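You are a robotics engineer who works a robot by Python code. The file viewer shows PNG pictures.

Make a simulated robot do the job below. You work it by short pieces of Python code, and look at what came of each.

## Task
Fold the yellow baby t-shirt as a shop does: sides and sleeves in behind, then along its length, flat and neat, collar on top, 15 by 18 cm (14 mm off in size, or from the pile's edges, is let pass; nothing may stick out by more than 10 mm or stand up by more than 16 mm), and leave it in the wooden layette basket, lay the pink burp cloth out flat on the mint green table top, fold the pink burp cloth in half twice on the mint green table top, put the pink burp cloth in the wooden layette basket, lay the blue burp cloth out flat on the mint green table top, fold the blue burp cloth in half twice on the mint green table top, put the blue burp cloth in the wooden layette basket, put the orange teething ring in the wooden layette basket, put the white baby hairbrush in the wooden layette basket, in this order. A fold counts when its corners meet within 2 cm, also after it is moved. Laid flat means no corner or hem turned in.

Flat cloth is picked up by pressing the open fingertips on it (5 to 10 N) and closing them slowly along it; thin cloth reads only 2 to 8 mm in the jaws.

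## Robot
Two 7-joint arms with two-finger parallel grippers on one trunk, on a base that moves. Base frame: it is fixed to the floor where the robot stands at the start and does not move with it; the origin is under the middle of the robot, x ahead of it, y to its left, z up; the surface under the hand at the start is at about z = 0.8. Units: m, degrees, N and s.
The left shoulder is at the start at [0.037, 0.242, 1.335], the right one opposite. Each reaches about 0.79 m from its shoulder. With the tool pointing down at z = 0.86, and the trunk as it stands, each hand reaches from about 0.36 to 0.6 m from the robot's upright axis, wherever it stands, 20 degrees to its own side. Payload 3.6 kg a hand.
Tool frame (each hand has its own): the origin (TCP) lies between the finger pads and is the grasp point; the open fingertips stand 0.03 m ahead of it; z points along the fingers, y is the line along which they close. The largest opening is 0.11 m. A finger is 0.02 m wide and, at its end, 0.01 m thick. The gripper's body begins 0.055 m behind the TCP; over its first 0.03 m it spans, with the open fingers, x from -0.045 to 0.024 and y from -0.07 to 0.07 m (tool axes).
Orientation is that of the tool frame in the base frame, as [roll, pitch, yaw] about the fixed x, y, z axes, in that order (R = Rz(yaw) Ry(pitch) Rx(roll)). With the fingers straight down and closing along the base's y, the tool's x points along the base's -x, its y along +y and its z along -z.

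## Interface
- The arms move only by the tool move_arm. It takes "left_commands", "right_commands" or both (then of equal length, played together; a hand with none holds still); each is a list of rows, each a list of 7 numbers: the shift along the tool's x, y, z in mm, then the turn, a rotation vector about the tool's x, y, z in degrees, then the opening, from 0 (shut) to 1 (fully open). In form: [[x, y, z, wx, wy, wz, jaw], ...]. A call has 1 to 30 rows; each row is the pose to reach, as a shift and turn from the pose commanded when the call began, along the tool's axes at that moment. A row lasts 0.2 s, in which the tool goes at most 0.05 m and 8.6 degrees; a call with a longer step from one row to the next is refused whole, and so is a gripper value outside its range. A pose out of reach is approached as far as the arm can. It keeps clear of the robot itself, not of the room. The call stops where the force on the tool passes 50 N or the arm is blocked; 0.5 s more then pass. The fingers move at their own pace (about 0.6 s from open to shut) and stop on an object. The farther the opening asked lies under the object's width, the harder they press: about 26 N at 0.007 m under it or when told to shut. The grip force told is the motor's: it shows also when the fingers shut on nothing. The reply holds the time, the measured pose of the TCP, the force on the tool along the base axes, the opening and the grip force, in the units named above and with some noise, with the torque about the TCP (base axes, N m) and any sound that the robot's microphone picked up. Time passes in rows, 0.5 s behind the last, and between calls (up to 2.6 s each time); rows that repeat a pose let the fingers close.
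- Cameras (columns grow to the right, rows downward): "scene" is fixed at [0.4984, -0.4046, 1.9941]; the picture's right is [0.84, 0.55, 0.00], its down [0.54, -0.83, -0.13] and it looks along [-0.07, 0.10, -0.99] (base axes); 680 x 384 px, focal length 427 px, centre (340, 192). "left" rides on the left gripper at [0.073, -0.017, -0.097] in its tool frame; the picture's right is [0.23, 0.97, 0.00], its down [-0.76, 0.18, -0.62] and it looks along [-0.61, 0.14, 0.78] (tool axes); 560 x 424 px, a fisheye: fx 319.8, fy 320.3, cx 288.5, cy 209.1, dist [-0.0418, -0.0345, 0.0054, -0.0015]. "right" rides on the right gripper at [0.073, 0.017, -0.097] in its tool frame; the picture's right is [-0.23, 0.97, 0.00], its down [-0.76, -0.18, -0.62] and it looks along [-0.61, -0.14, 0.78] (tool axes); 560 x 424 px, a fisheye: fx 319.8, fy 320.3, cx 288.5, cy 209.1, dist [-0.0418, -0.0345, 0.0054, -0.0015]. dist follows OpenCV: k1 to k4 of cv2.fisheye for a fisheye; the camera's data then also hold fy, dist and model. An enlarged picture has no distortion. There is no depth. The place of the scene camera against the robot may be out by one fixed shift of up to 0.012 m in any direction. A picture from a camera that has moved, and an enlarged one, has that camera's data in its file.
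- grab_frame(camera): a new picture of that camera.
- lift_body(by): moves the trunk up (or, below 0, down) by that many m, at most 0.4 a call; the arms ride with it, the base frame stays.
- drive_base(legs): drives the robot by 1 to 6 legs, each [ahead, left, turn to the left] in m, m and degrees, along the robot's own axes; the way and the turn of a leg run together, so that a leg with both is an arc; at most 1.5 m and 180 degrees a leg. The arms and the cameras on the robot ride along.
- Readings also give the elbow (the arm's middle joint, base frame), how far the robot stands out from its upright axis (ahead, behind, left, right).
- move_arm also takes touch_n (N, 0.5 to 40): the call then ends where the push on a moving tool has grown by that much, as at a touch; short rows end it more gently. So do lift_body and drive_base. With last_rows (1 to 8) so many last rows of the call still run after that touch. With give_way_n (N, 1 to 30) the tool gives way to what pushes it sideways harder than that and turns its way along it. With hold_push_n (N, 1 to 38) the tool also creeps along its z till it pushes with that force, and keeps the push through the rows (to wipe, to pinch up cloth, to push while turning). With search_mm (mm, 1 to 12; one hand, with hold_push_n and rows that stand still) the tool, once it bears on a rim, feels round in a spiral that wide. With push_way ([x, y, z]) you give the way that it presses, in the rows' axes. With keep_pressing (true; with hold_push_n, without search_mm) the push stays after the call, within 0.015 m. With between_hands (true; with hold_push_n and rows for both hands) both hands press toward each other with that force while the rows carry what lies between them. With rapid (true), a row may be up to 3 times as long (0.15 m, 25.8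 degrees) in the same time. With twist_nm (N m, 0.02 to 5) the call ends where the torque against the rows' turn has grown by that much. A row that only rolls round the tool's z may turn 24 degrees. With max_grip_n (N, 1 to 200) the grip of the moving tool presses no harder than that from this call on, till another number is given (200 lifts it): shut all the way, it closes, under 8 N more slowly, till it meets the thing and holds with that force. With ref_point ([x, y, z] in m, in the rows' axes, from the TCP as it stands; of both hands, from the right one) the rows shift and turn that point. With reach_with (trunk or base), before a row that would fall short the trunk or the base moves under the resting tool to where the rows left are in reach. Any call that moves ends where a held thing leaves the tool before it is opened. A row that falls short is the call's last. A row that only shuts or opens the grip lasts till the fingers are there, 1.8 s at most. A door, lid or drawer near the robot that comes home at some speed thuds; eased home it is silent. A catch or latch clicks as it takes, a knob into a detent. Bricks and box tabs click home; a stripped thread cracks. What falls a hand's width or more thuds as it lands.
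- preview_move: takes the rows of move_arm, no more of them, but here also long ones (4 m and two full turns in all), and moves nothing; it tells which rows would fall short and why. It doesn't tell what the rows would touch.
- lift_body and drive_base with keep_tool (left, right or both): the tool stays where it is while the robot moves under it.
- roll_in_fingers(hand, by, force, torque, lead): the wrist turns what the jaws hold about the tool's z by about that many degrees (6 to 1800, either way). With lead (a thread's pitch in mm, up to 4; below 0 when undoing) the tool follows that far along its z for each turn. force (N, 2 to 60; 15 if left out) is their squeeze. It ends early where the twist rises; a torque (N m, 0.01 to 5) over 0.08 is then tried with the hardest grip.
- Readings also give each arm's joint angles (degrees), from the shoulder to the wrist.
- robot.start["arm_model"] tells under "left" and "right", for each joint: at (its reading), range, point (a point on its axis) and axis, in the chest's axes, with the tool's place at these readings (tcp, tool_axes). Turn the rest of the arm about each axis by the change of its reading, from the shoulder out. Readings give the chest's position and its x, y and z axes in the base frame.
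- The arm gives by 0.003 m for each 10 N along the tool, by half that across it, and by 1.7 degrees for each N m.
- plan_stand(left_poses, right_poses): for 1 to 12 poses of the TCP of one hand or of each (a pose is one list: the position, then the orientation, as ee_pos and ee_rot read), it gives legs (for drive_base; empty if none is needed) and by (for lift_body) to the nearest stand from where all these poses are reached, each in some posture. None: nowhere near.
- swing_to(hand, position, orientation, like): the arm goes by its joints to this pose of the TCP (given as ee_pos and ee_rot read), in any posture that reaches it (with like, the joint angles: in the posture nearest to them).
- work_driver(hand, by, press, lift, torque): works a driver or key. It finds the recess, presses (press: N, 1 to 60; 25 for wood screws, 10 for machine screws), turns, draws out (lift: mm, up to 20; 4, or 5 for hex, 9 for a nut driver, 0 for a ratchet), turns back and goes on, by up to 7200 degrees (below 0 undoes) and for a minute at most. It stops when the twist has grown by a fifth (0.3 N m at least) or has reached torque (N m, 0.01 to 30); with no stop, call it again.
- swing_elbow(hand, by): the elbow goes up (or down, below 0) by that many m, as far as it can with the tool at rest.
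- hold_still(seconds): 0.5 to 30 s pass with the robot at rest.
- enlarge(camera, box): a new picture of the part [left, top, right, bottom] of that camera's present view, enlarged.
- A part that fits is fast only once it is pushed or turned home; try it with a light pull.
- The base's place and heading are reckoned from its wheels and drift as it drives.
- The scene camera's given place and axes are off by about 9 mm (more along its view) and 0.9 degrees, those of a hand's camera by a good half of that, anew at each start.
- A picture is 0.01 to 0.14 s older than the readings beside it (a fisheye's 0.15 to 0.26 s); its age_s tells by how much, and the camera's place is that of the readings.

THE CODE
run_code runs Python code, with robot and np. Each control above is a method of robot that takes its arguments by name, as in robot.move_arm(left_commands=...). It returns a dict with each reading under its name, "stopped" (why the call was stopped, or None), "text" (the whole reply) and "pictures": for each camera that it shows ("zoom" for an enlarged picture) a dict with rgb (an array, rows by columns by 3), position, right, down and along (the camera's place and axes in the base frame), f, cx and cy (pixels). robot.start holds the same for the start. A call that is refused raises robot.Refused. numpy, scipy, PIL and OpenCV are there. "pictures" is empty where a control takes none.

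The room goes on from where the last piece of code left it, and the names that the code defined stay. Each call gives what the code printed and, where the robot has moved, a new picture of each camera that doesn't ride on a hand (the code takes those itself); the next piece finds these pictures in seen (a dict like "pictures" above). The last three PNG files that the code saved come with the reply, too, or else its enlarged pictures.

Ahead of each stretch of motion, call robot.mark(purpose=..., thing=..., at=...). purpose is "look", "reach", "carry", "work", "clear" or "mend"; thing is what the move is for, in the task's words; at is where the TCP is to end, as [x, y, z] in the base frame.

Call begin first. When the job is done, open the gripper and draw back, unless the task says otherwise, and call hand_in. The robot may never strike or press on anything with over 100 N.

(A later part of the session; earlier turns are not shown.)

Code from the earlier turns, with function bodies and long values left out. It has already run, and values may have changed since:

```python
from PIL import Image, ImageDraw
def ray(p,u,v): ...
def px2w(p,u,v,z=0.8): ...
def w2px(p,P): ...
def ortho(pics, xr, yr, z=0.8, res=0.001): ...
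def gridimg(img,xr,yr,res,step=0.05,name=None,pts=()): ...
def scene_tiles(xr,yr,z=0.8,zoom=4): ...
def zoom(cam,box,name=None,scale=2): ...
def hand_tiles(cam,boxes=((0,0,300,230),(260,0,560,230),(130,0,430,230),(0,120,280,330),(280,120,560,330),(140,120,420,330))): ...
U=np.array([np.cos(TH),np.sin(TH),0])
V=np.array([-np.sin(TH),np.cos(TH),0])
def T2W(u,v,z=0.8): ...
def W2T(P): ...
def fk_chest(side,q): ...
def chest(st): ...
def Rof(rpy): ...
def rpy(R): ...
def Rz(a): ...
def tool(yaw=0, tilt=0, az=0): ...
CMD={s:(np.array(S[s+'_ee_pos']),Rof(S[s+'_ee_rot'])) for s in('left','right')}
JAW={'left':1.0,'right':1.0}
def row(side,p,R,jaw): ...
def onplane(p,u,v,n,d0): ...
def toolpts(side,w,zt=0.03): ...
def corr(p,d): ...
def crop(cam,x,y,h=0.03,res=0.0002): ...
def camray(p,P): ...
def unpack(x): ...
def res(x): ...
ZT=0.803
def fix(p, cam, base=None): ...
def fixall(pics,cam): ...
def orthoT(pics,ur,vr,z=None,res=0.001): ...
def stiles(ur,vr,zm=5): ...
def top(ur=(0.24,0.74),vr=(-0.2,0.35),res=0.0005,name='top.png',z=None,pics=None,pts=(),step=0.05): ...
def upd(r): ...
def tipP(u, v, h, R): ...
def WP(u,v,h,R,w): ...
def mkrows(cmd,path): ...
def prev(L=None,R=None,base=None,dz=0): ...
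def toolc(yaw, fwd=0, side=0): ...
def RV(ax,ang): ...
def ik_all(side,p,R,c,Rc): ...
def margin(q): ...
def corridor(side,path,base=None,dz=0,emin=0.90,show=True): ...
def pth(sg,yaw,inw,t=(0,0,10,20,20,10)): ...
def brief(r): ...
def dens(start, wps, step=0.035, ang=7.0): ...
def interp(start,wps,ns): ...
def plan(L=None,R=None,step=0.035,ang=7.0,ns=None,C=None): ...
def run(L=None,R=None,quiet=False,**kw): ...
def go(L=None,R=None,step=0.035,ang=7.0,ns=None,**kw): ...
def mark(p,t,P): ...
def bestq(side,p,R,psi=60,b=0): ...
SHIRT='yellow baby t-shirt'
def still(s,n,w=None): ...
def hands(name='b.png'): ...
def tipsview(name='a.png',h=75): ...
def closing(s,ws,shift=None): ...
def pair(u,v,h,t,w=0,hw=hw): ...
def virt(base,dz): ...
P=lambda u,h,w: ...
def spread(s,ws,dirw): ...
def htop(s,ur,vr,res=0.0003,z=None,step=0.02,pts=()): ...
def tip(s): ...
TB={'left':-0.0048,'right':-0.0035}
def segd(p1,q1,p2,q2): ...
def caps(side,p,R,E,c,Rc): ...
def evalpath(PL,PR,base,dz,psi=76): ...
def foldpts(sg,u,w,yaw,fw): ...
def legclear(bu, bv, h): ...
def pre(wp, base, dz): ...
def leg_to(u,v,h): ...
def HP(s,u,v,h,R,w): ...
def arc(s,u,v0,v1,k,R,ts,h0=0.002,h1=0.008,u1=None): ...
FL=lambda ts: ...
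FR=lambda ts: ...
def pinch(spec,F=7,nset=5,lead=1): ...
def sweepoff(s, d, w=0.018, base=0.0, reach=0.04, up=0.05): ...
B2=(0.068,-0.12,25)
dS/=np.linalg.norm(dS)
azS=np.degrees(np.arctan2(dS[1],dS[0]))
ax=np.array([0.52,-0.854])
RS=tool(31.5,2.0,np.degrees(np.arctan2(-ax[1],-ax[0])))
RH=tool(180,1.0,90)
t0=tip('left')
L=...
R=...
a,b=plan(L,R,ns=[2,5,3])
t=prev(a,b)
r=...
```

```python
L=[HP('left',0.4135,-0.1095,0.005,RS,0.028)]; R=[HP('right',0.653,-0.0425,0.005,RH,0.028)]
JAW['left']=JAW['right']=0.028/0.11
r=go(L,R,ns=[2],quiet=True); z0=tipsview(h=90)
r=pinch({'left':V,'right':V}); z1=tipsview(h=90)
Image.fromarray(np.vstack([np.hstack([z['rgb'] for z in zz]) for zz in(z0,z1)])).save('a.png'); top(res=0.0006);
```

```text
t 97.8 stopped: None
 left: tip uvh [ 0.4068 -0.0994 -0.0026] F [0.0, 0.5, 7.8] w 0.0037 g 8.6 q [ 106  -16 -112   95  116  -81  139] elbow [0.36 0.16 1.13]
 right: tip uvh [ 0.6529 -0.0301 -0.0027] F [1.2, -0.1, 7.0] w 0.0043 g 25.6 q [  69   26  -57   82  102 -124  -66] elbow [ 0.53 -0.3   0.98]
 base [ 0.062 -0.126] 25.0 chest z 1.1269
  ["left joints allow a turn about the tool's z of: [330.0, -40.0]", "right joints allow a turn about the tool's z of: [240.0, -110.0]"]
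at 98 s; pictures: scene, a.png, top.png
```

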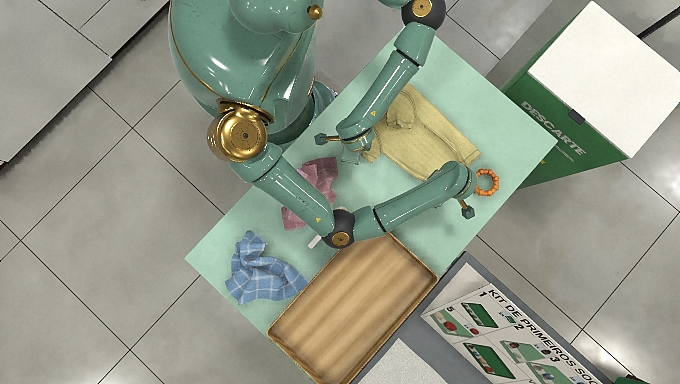

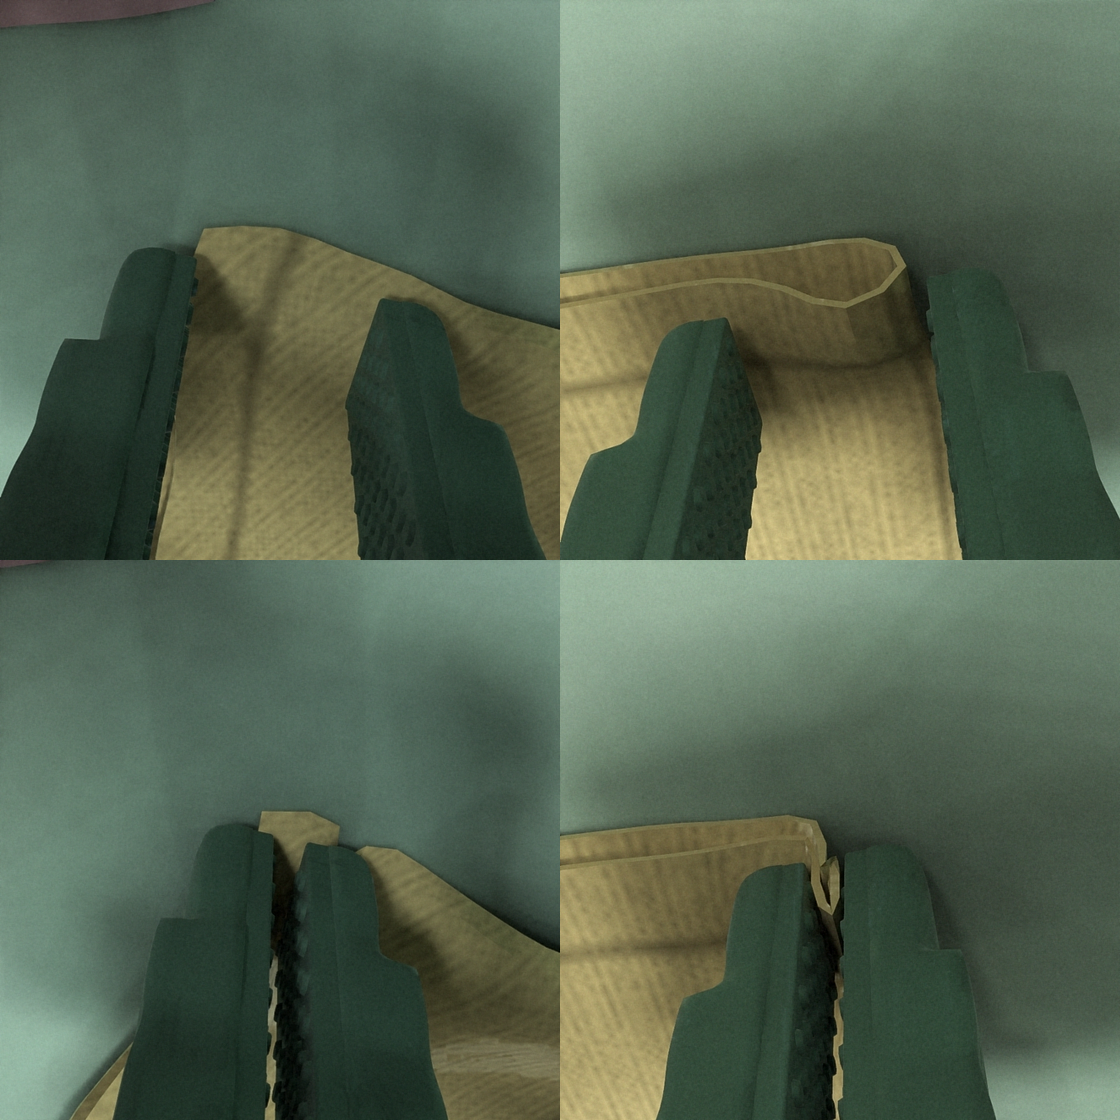

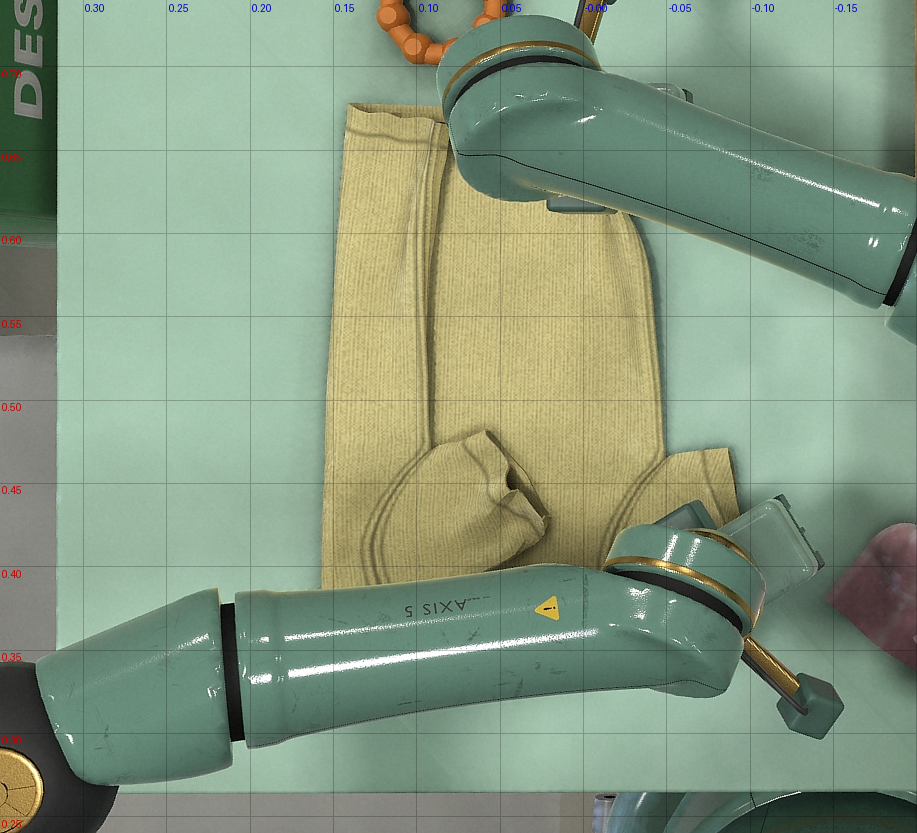

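```python
ts=np.linspace(0,180,21)[1:]
a=arc('left',0.4068,-0.0994,0.087,0.8,lambda t: toolc(31.5-63*t/180),ts,h1=0.012)
b=arc('right',0.653,-0.030,0.013,1.0,toolc(180),ts,h1=0.009)
t=prev(a,b); print(t)
if t.startswith('every'):
    mark('work',SHIRT,a[-1][0]); r=run(a,b); hands(); top(res=0.0006)
    Image.fromarray(np.hstack([htop('left',(0.30,0.52),(-0.04,0.18),res=0.0004,z=ZT),htop('right',(0.48,0.70),(-0.04,0.18),res=0.0004,z=ZT)])).save('a.png')
```

```text
every row is in reach
t 102.3 stopped: None
 left: tip uvh [0.4056 0.0876 0.0058] F [-0.3, -0.1, 3.2] w 0.0032 g 7.8 q [  98   21 -104  115  108  -94   67] elbow [0.28 0.34 1.09]
 right: tip uvh [0.6525 0.013  0.0033] F [0.2, -0.4, 2.7] w 0.0042 g 26.3 q [  74   18  -60   73  102 -125  -66] elbow [ 0.53 -0.25  0.99]
 base [ 0.062 -0.126] 25.0 chest z 1.1264
  ["left joints allow a turn about the tool's z of: [250.0, -110.0]", "right joints allow a turn about the tool's z of: [240.0, -100.0]"]
at 103 s; pictures: scene, b.png, top.png, a.png
```

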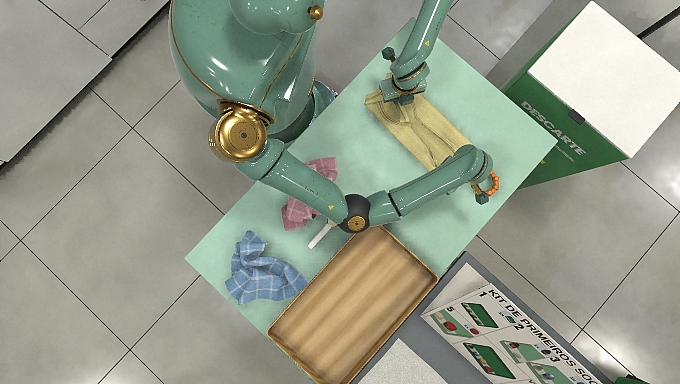

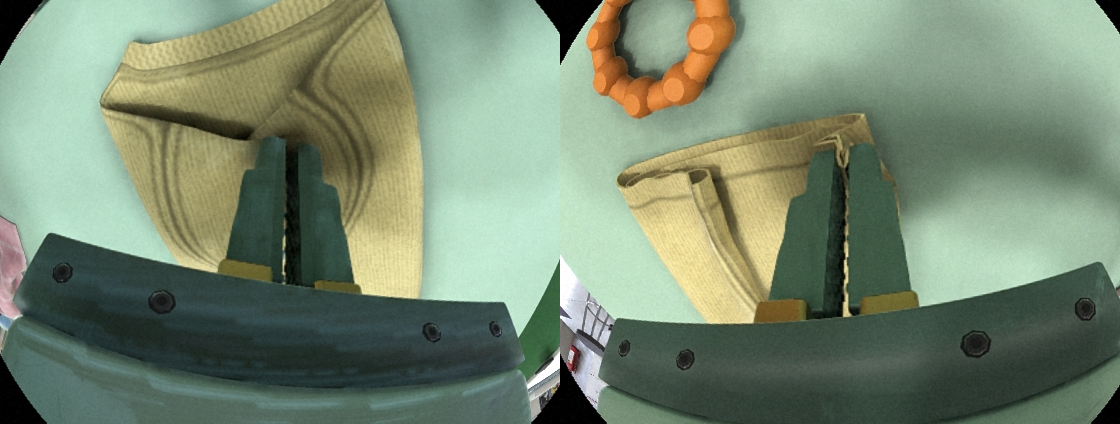

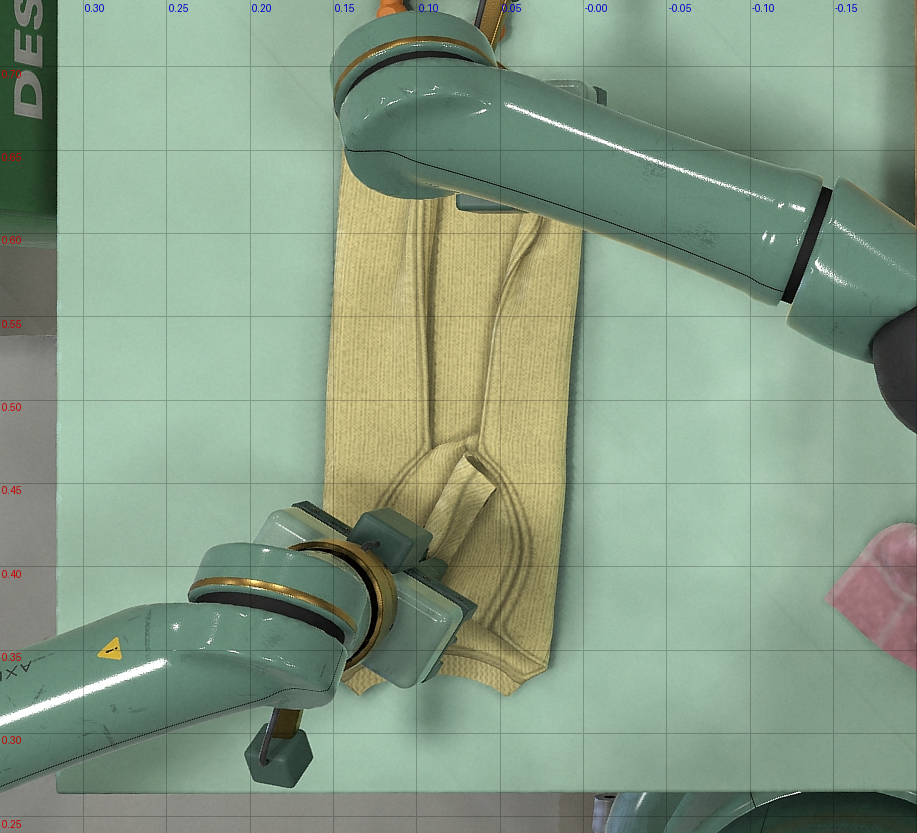

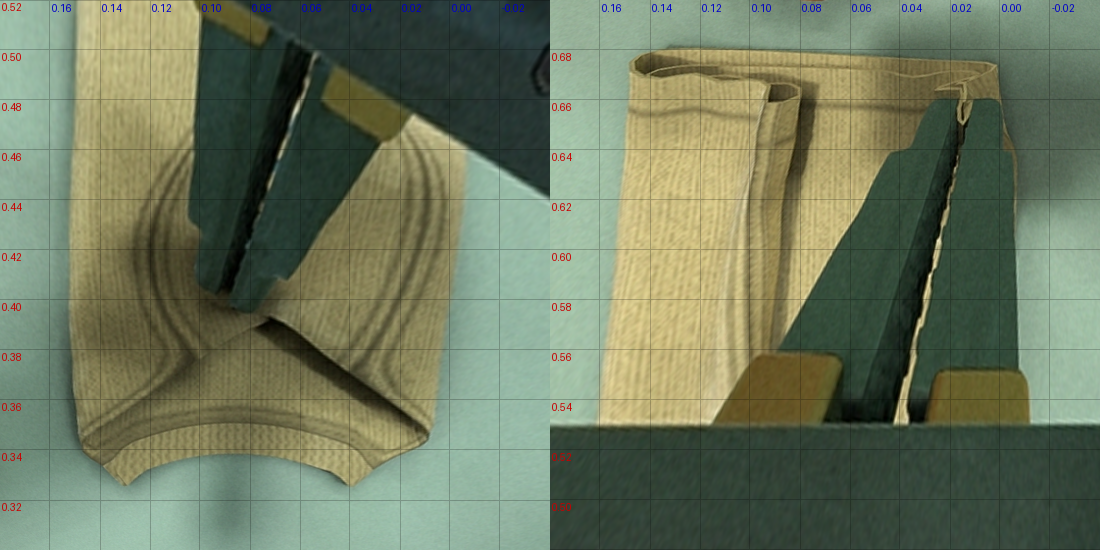

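```python
def tipover(s,d,h,reach=0.024,w=0.018,up=0.05):
    t=tip(s); R=CMD[s][1]; d=np.array(d,float); o=t[:2]+d*(w-0.004)/2
    pts=[(o,h),(o+d*reach,h),(o+d*(reach+0.003),up)]
    return [HP(s,p[0],p[1],hh,R,w) for p,hh in pts]
L=tipover('left',(0.52,0.854),0.0145,0.028); R=tipover('right',(0,1),0.0115,0.022)
a,b=plan(L,R,ns=[2,4,2]); t=prev(a,b); print(t)
if t.startswith('every'):
    mark('clear',SHIRT,a[-1][0]); r=run(a,b); hands(); top(res=0.0006)
    zs=[zoom('left',[60,20,400,280]),zoom('right',[180,20,440,240])]; Image.fromarray(np.hstack([z['rgb'] for z in zs])).save('a.png')
```

```text
every row is in reach
t 104.6 stopped: None
 left: tip uvh [0.4252 0.1201 0.0448] F [0.3, -0.1, -0.3] w 0.0182 g 0.0 q [ 103   25 -101  113  115  -96   61] elbow [0.27 0.36 1.12]
 right: tip uvh [0.6532 0.0453 0.0446] F [-0.2, -0.2, -0.1] w 0.0182 g 0.1 q [  80   12  -60   67  106 -129  -63] elbow [ 0.54 -0.21  1.02]
 base [ 0.062 -0.126] 25.0 chest z 1.126
  ["left joints allow a turn about the tool's z of: [260.0, -150.0]", "right joints allow a turn about the tool's z of: [270.0, -110.0]"]
at 105 s; pictures: scene, b.png, top.png, a.png
```

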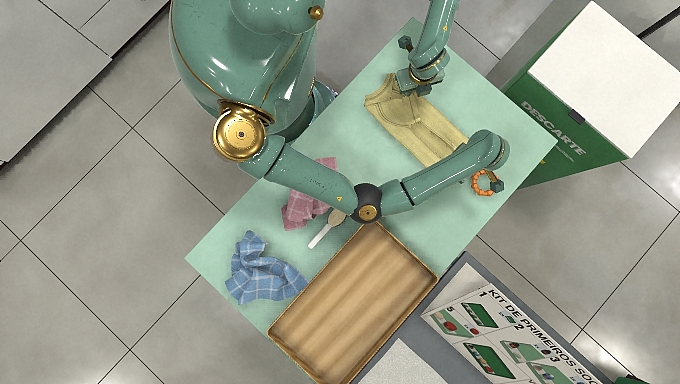

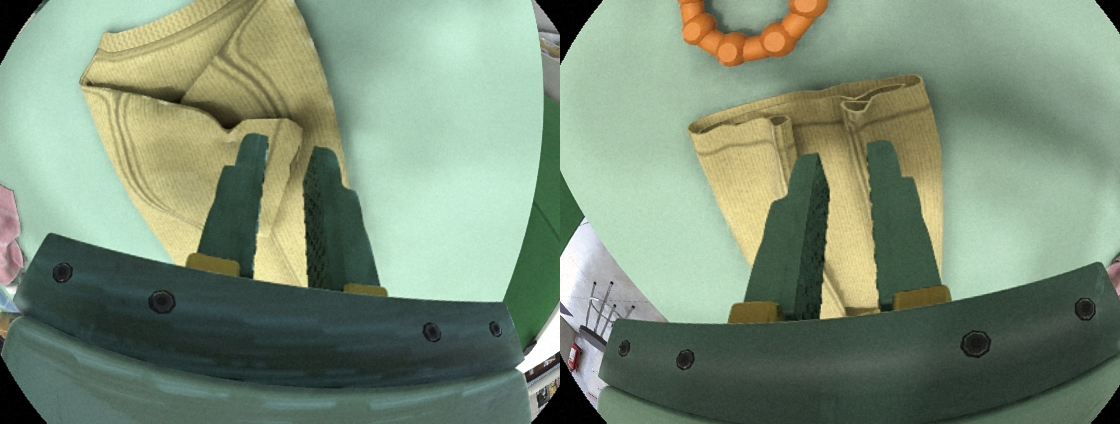

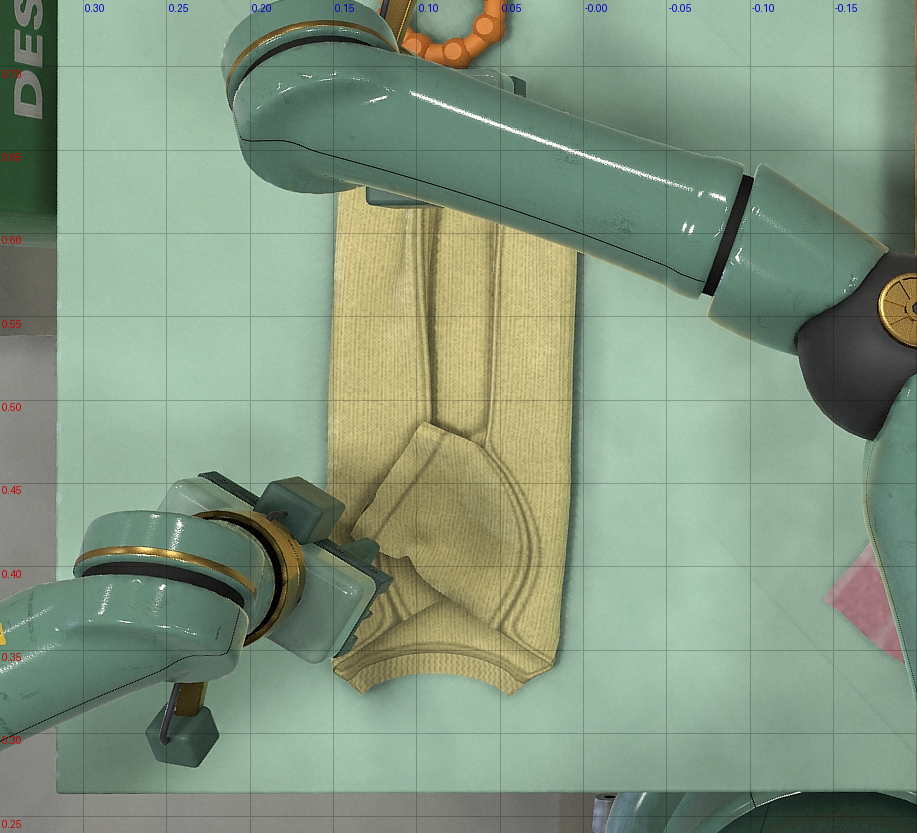

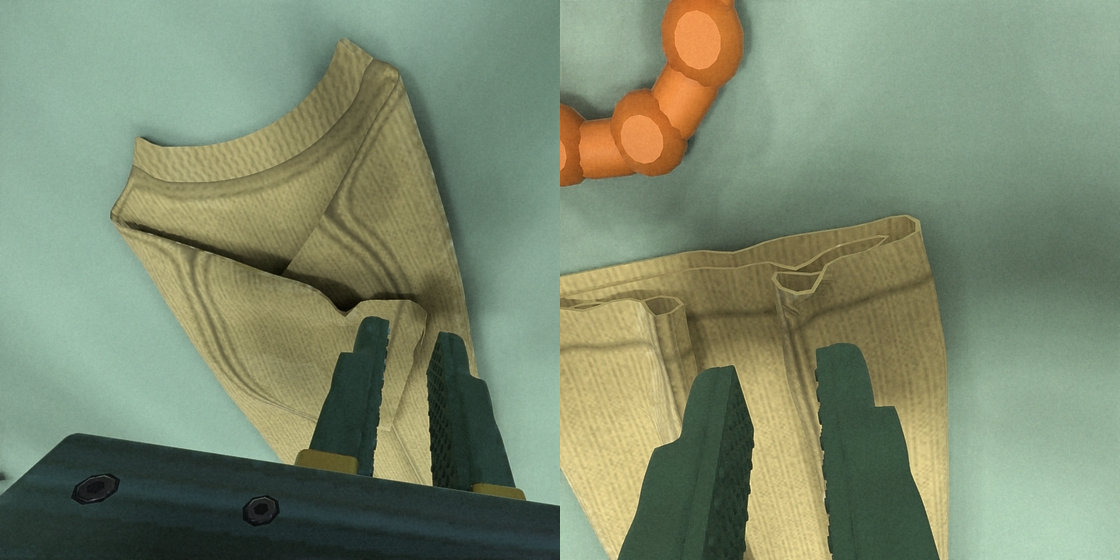

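```python
zS=zoom('scene',[380,235,640,384],'a.png')
zR=zoom('right',[400,0,560,260],'b.png')
zL=zoom('left',[0,60,200,330],'c.png')
```

```text
at 105 s; pictures: a.png, b.png, c.png
```

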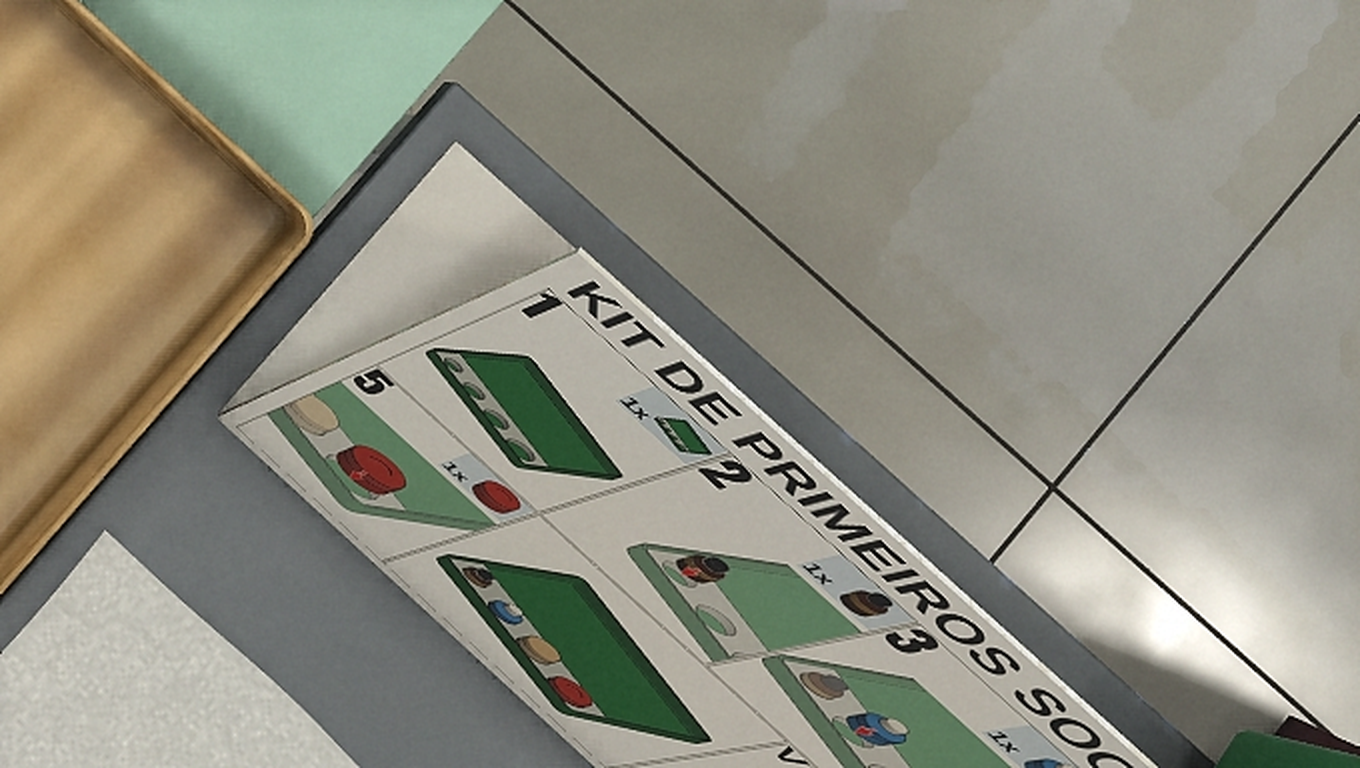

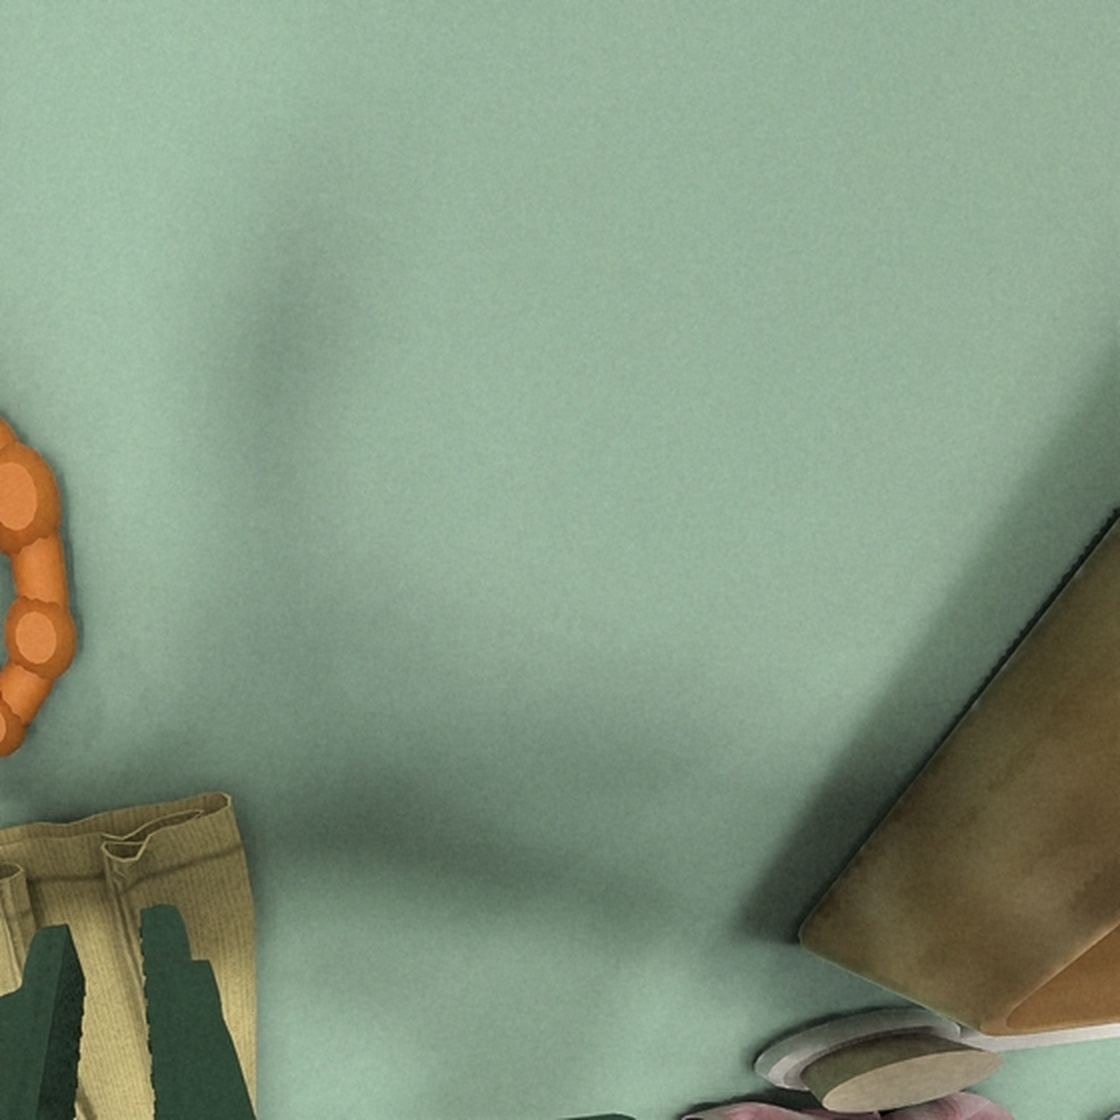

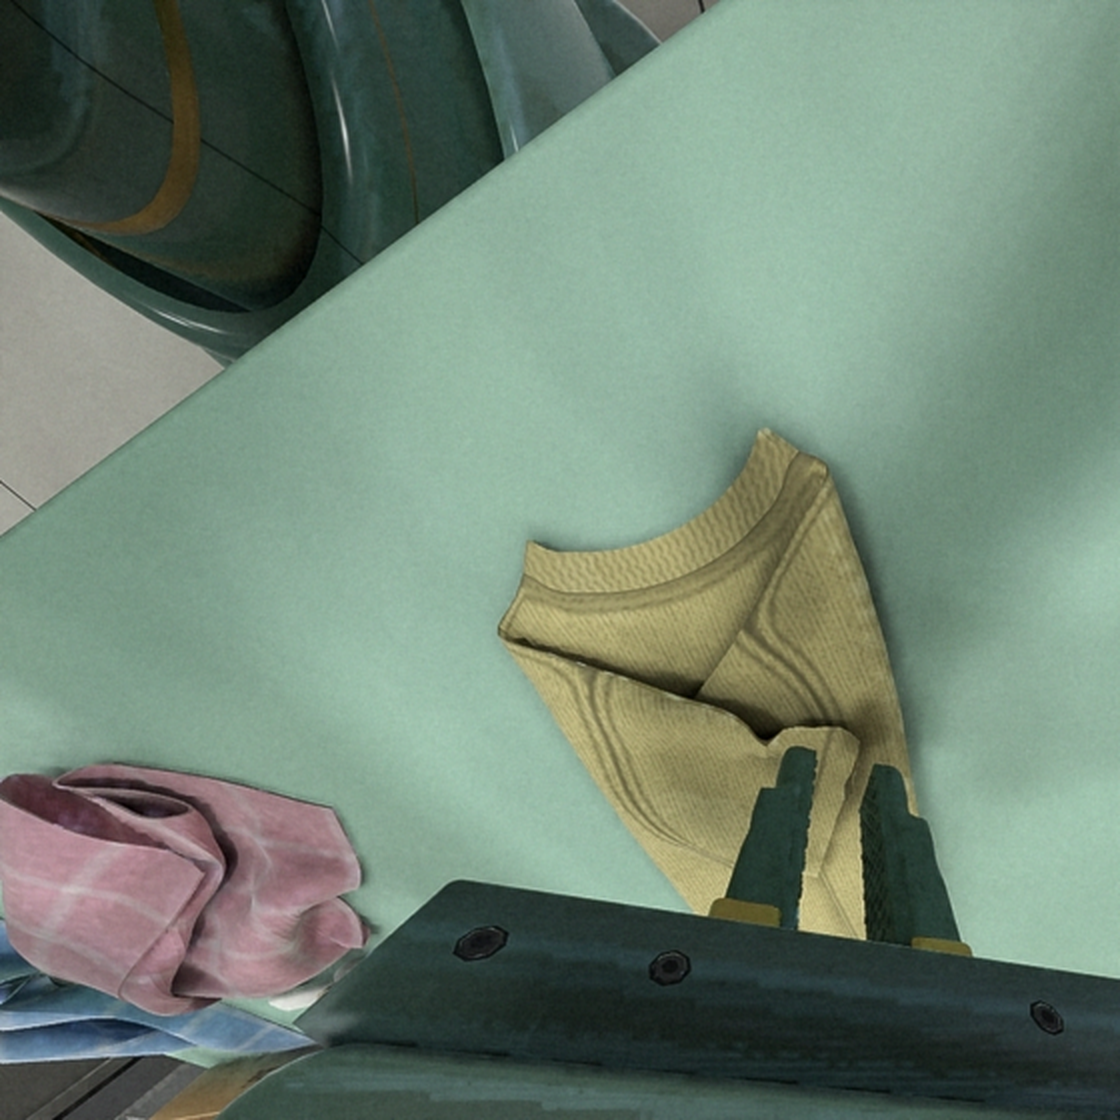

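```python
sb=robot.grab_frame(camera='scene')['pictures']['scene']; zSf=fix(zS,'scene',sb)
for zg in(0.75,0.8,0.84):
    A=W2T(px2w(zSf,457/2,142/2,zg)); B=W2T(px2w(zSf,220/2,413/2,zg)); ap=W2T(onplane(zSf,581/2,248/2,U,(A[0]+B[0])/2)); g=W2T(px2w(zSf,455/2,83/2,zg))
    print(zg,A,B,ap,g)
rb=robot.grab_frame(camera='right')['pictures']['right']; zRf=fix(zR,'right',rb)
foot=W2T(px2w(zRf,800/2,938/2,ZT+TB['right'])); print('foot',foot,'rim',W2T(onplane(zRf,985/2,1035/2,V,foot[1])),W2T(onplane(zRf,1120/2,927/2,V,foot[1]-0.004)))
def gp(s,u,v,h,yaw,fw,toe,hw=0.047,w=0):
    # a pair of hands side by side, turned as a whole by yaw; fw leans both toward the pair's own front
    sg=1 if s=='left' else -1; Q=Rz(yaw); R=Q@toolc(-90*sg,fw,-sg*toe); o=Q[:2,:2]@np.array([0,sg*hw])
    return HP(s,u+o[0],v+o[1],h,R,w)
def gpp(lst,toe,**k): return [gp('left',*x,toe,**k) for x in lst],[gp('right',*x,toe,**k) for x in lst]
lay=[(0.685,-0.26,0.22,-90,0),(0.685,-0.27,0.16,-90,0),(0.685,-0.35,0.09,-90,-10),(0.685,-0.42,0.025,-90,-25),(0.685,-0.46,0.05,-90,-25)]
out=[]
for h in(-25,-35,-45,-55):
  for bu in(0.05,0.08):
    for bv in np.arange(-0.25,0.21,0.05):
      for dz in(0,-0.05):
        if legclear(bu,bv,h)<0.03: continue
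        e=evalpath(*gpp(lay,12),(bu,bv,h),dz)
        if e[0]>0: out.append((e[0],h,bu,round(float(bv),2),dz,float(e[1]),e[2],float(e[3])))
out.sort(reverse=True)
for o in out[:25]: print(o)
```

```text
0.75 [ 0.8575 -0.1098  0.75  ] [ 0.8575 -0.3085  0.75  ] [ 0.8575 -0.1543  1.0286] [ 0.8357 -0.086   0.75  ]
0.8 [ 0.8453 -0.1181  0.8   ] [ 0.8453 -0.3087  0.8   ] [ 0.8453 -0.1608  1.0673] [ 0.8243 -0.0953  0.8   ]
0.84 [ 0.8356 -0.1248  0.84  ] [ 0.8355 -0.309   0.84  ] [ 0.8355 -0.1661  1.0983] [ 0.8153 -0.1027  0.84  ]
foot [ 0.5684 -0.2232  0.7995] rim [ 0.5647 -0.2232  0.8541] [ 0.6027 -0.2272  0.8519]
at 105 s; pictures: none, as the robot has not moved
```

```python
PL,PR=gpp(lay,12)
for B in((0.07,-0.15,-35),(0.07,-0.05,-45),(0.07,-0.25,-20)):
    print(B); corridor('left',PL,B,-0.04); corridor('right',PR,B,-0.04)
```

```text
(0.07, -0.15, -35)
 b- none (q4=54) | b+ psi   76.. 132 best  104 m 34 q=[ 129   32 -111   54 -105  130   10] |
 b- psi   64.. 108 best   76 m 13 q=[ 107   34  -77   59  151 -143  -61] | b+ psi   68.. 132 best  100 m 42 q=[ 120   34 -105   59 -107  122   17] |
   out of reach
   out of reach
   out of reach
   out of reach
 b- none (q4=31) | b+ none (q4=31) |
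 b- psi   52.. 144 best  100 m  9 q=[106 -14 -90  49 122 -90  55] | b+ psi   60..  60 best   60 m  4 q=[  91  -18  -57   49 -157  113  168] |
 b- psi   16.. 124 best   92 m 18 q=[ 97  -5 -89  41 131 -82  32] | b+ psi   36.. 152 best   52 m 14 q=[  84   -9  -53   41 -141  101  157] |
 b- psi    4.. 120 best   92 m 20 q=[ 99  -3 -89  36 136 -88  29] | b+ psi   36.. 148 best   64 m 17 q=[  91   -6  -62   36 -127   99  154] |
(0.07, -0.05, -45)
 b- none (q4=48) | b+ psi   72.. 132 best  104 m 34 q=[ 128   32 -113   48 -105  130   13] |
 b- psi   60.. 104 best   68 m 16 q=[ 104   34  -69   52  148 -148  -55] | b+ psi   64.. 132 best  100 m 40 q=[ 120   34 -107   52 -106  122   20] |
   out of reach
   out of reach
   out of reach
   out of reach
   out of reach
   out of reach
   out of reach
   out of reach
(0.07, -0.25, -20)
 b- none (q4=42) | b+ psi   80.. 140 best  112 m 31 q=[ 126   18 -112   42 -105  133   -6] |
 b- psi   68.. 104 best   76 m 14 q=[ 107   20  -74   48  150 -147  -70] | b+ psi   72.. 140 best  108 m 39 q=[ 120   20 -108   48 -105  123    4] |
   out of reach
   out of reach
   out of reach
 b- none (q4=41) | b+ none (q4=41) |
 b- psi  104.. 112 best  108 m  3 q=[ 116  -20  -89   52  125 -106   86] | b+ psi  104.. 112 best  108 m  3 q=[ 116  -20  -89   52 -122  106 -161] |
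 b- psi   24.. 156 best  100 m 24 q=[107   1 -91  73 116 -90  80] | b+ psi   24.. 168 best  116 m 23 q=[ 116    0 -104   73  -99   77 -149] |
 b- psi   32.. 140 best   92 m 40 q=[ 96  17 -90  77 115 -72  60] | b+ psi   68.. 136 best  104 m 13 q=[ 103   16 -102   77  -92   63 -159] |
 b- psi   -8.. 136 best   88 m 45 q=[ 96  22 -85  78 118 -78  58] | b+ psi   -8.. 120 best  104 m  7 q=[ 107   21 -102   78  -88   66 -165] |
at 105 s; pictures: none, as the robot has not moved
```

```python
B3=(0.045,0.075,-2); print(legclear(*B3))
gL,gR=[x[0] for x in gpp([(0.648,0.067,0.06,-3,-3)],8,hw=0.052,w=0.032)]
print(evalpath([gL],[gR],B3,0))
L=[pre(gL,B3,0)]; R=[pre(gR,B3,0)]; print(W2T(L[0][0]),W2T(R[0][0]))
a,b=plan(L,R,step=0.035,ang=7.5); t=prev(a,b); print(len(a),t)
print(evalpath(a,b,None,0))
```

```text
0.050183266807177086
(35, np.float64(0.035), 63, np.float64(0.317))
[0.5818 0.193  0.8879] [0.6275 0.0904 0.8892]
9 every row is in reach
(35, np.float64(0.035), 62, np.float64(0.171))
at 105 s; pictures: scene
```

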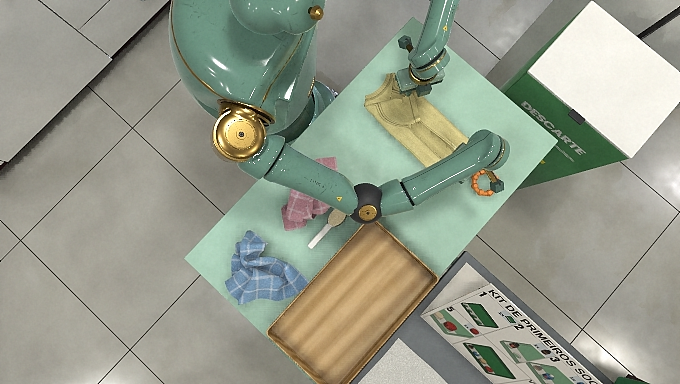

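```python
mark('reach',SHIRT,gL[0]); r=run(a,b,quiet=True)
r=upd(robot.drive_base(legs=[leg_to(*B3)])); brief(r)
hands(); top(res=0.0006)
Image.fromarray(np.hstack([htop(s,(0.44,0.70),(-0.03,0.17),res=0.0004,z=ZT) for s in('left','right')])).save('a.png')
```

```text
t 109.6 stopped: None
 left: tip uvh [0.6489 0.1231 0.0549] F [0.2, -0.2, 0.1] w 0.0302 g 0.2 q [  94   14  -85   64  122 -103  -10] elbow [0.46 0.36 1.08]
 right: tip uvh [0.6438 0.0202 0.0572] F [-0.4, 0.0, 0.5] w 0.0332 g 0.0 q [  84    9  -66   63  112 -118    0] elbow [ 0.43 -0.2   1.04]
 base [0.048 0.084] -1.9 chest z 1.1262
at 110 s; pictures: scene, b.png, top.png, a.png
```

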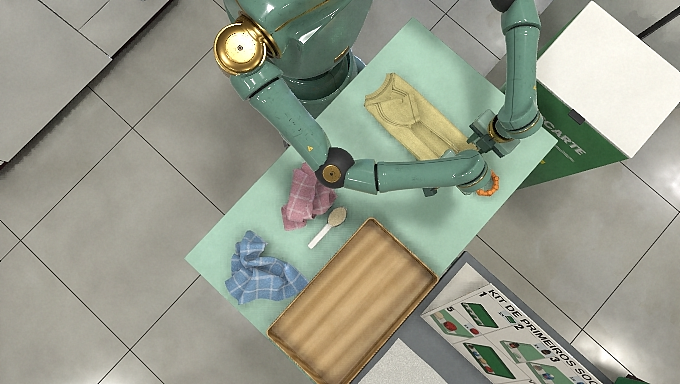

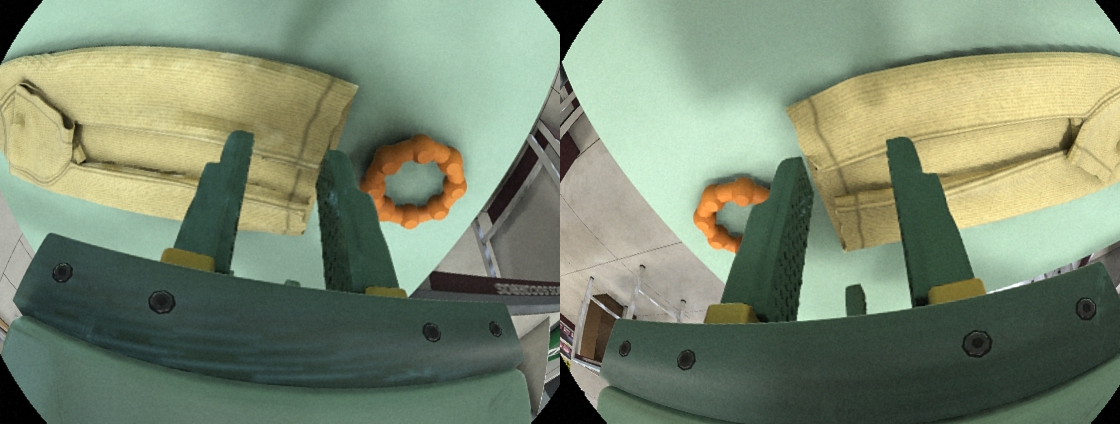

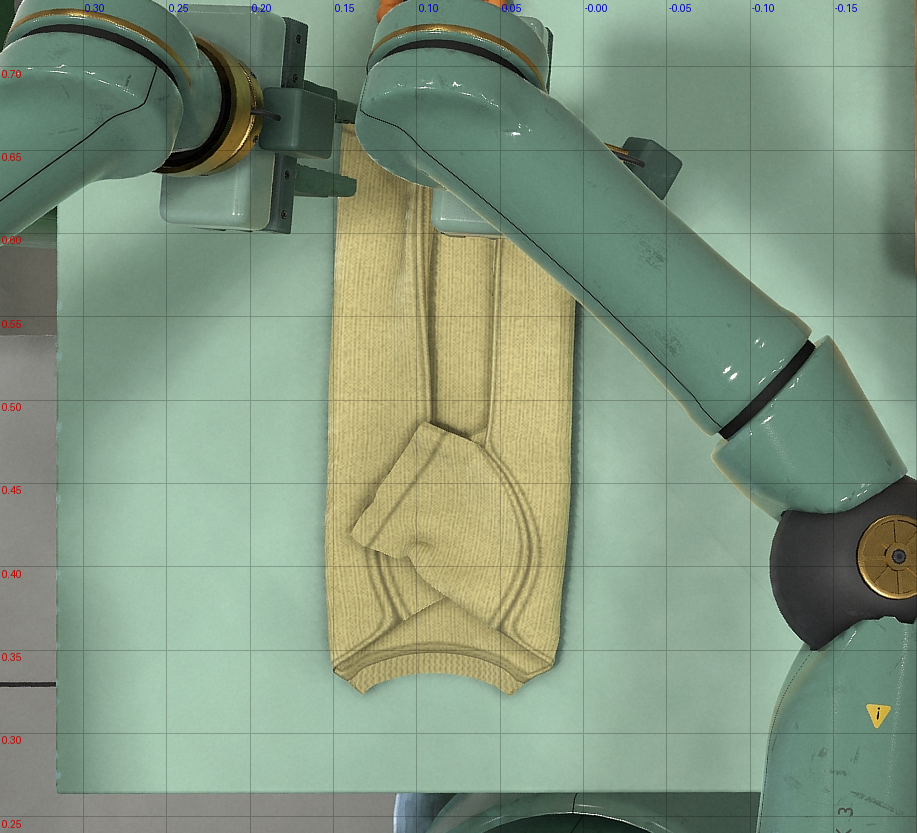

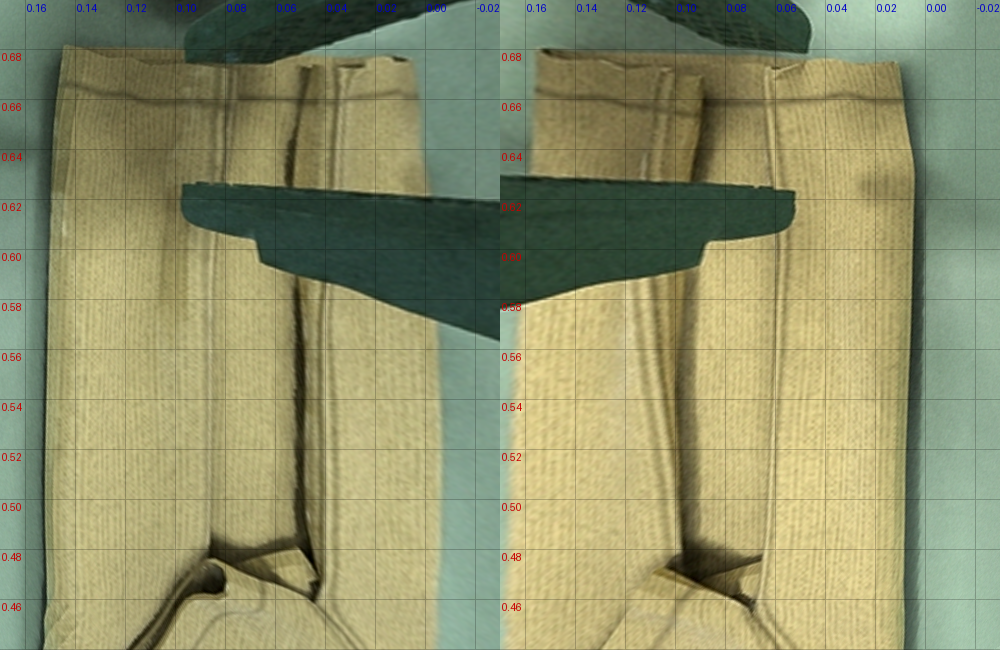

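```python
def hp(s,u,v,h,fw,w,toe=9,yaw=-2): return gp(s,u,v,h,yaw,fw,toe,hw=0,w=w)
L=[hp('left',0.6605,0.125,0.03,-5,0.031),hp('left',0.6605,0.125,0.008,-5,0.031)]
R=[hp('right',0.657,0.029,0.03,-5,0.031),hp('right',0.657,0.029,0.008,-5,0.031)]
a,b=plan(L,R,ns=[2,3]); t=prev(a,b); print(t,evalpath(a,b,None,0))
if t.startswith('every'):
    mark('reach',SHIRT,a[-1][0]); r=run(a,b); z0=tipsview(h=100)
```

```text
every row is in reach (28, np.float64(0.031), 49, np.float64(0.327))
t 111.3 stopped: None
 left: tip uvh [0.6604 0.1252 0.0035] F [0.3, -0.4, 0.1] w 0.0302 g 0.1 q [  89   10  -84   53  118 -100  -18] elbow [0.46 0.34 1.05]
 right: tip uvh [0.6569 0.0288 0.0044] F [-0.2, -0.2, 0.4] w 0.0302 g 0.1 q [  81    3  -64   49  105 -111  -13] elbow [ 0.43 -0.16  1.02]
 base [0.048 0.084] -1.9 chest z 1.1262
  ["left joints allow a turn about the tool's z of: [160.0, -210.0]", "right joints allow a turn about the tool's z of: [190.0, -160.0]"]
at 111 s; pictures: scene, a.png
```

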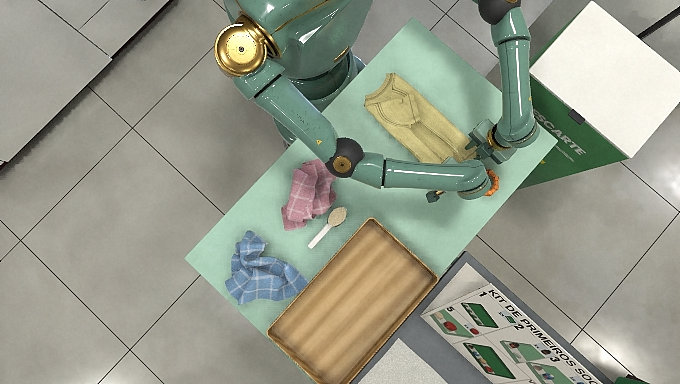

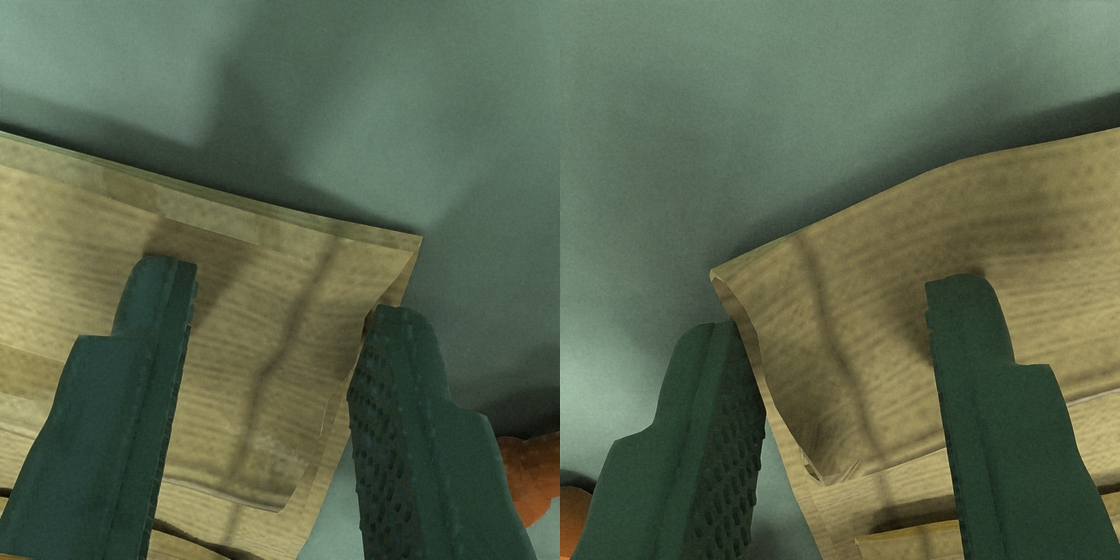

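```python
r=pinch({'left':-U,'right':-U},nset=6); z1=tipsview(h=100); top(res=0.0006);
```

```text
t 118.9 stopped: None
 left: tip uvh [ 0.6463  0.1246 -0.0012] F [1.5, 0.2, 7.2] w 0.0042 g 9.3 q [ 88  13 -84  59 117 -98 -15] elbow [0.45 0.35 1.05]
 right: tip uvh [ 0.6424  0.0306 -0.0003] F [0.0, -0.4, 7.3] w 0.0043 g 25.4 q [  80    5  -65   54  105 -112  -10] elbow [ 0.43 -0.18  1.01]
 base [0.048 0.084] -1.9 chest z 1.1264
  ["left joints allow a turn about the tool's z of: [160.0, -210.0]", "right joints allow a turn about the tool's z of: [190.0, -160.0]"]
at 119 s; pictures: scene, a.png, top.png
```

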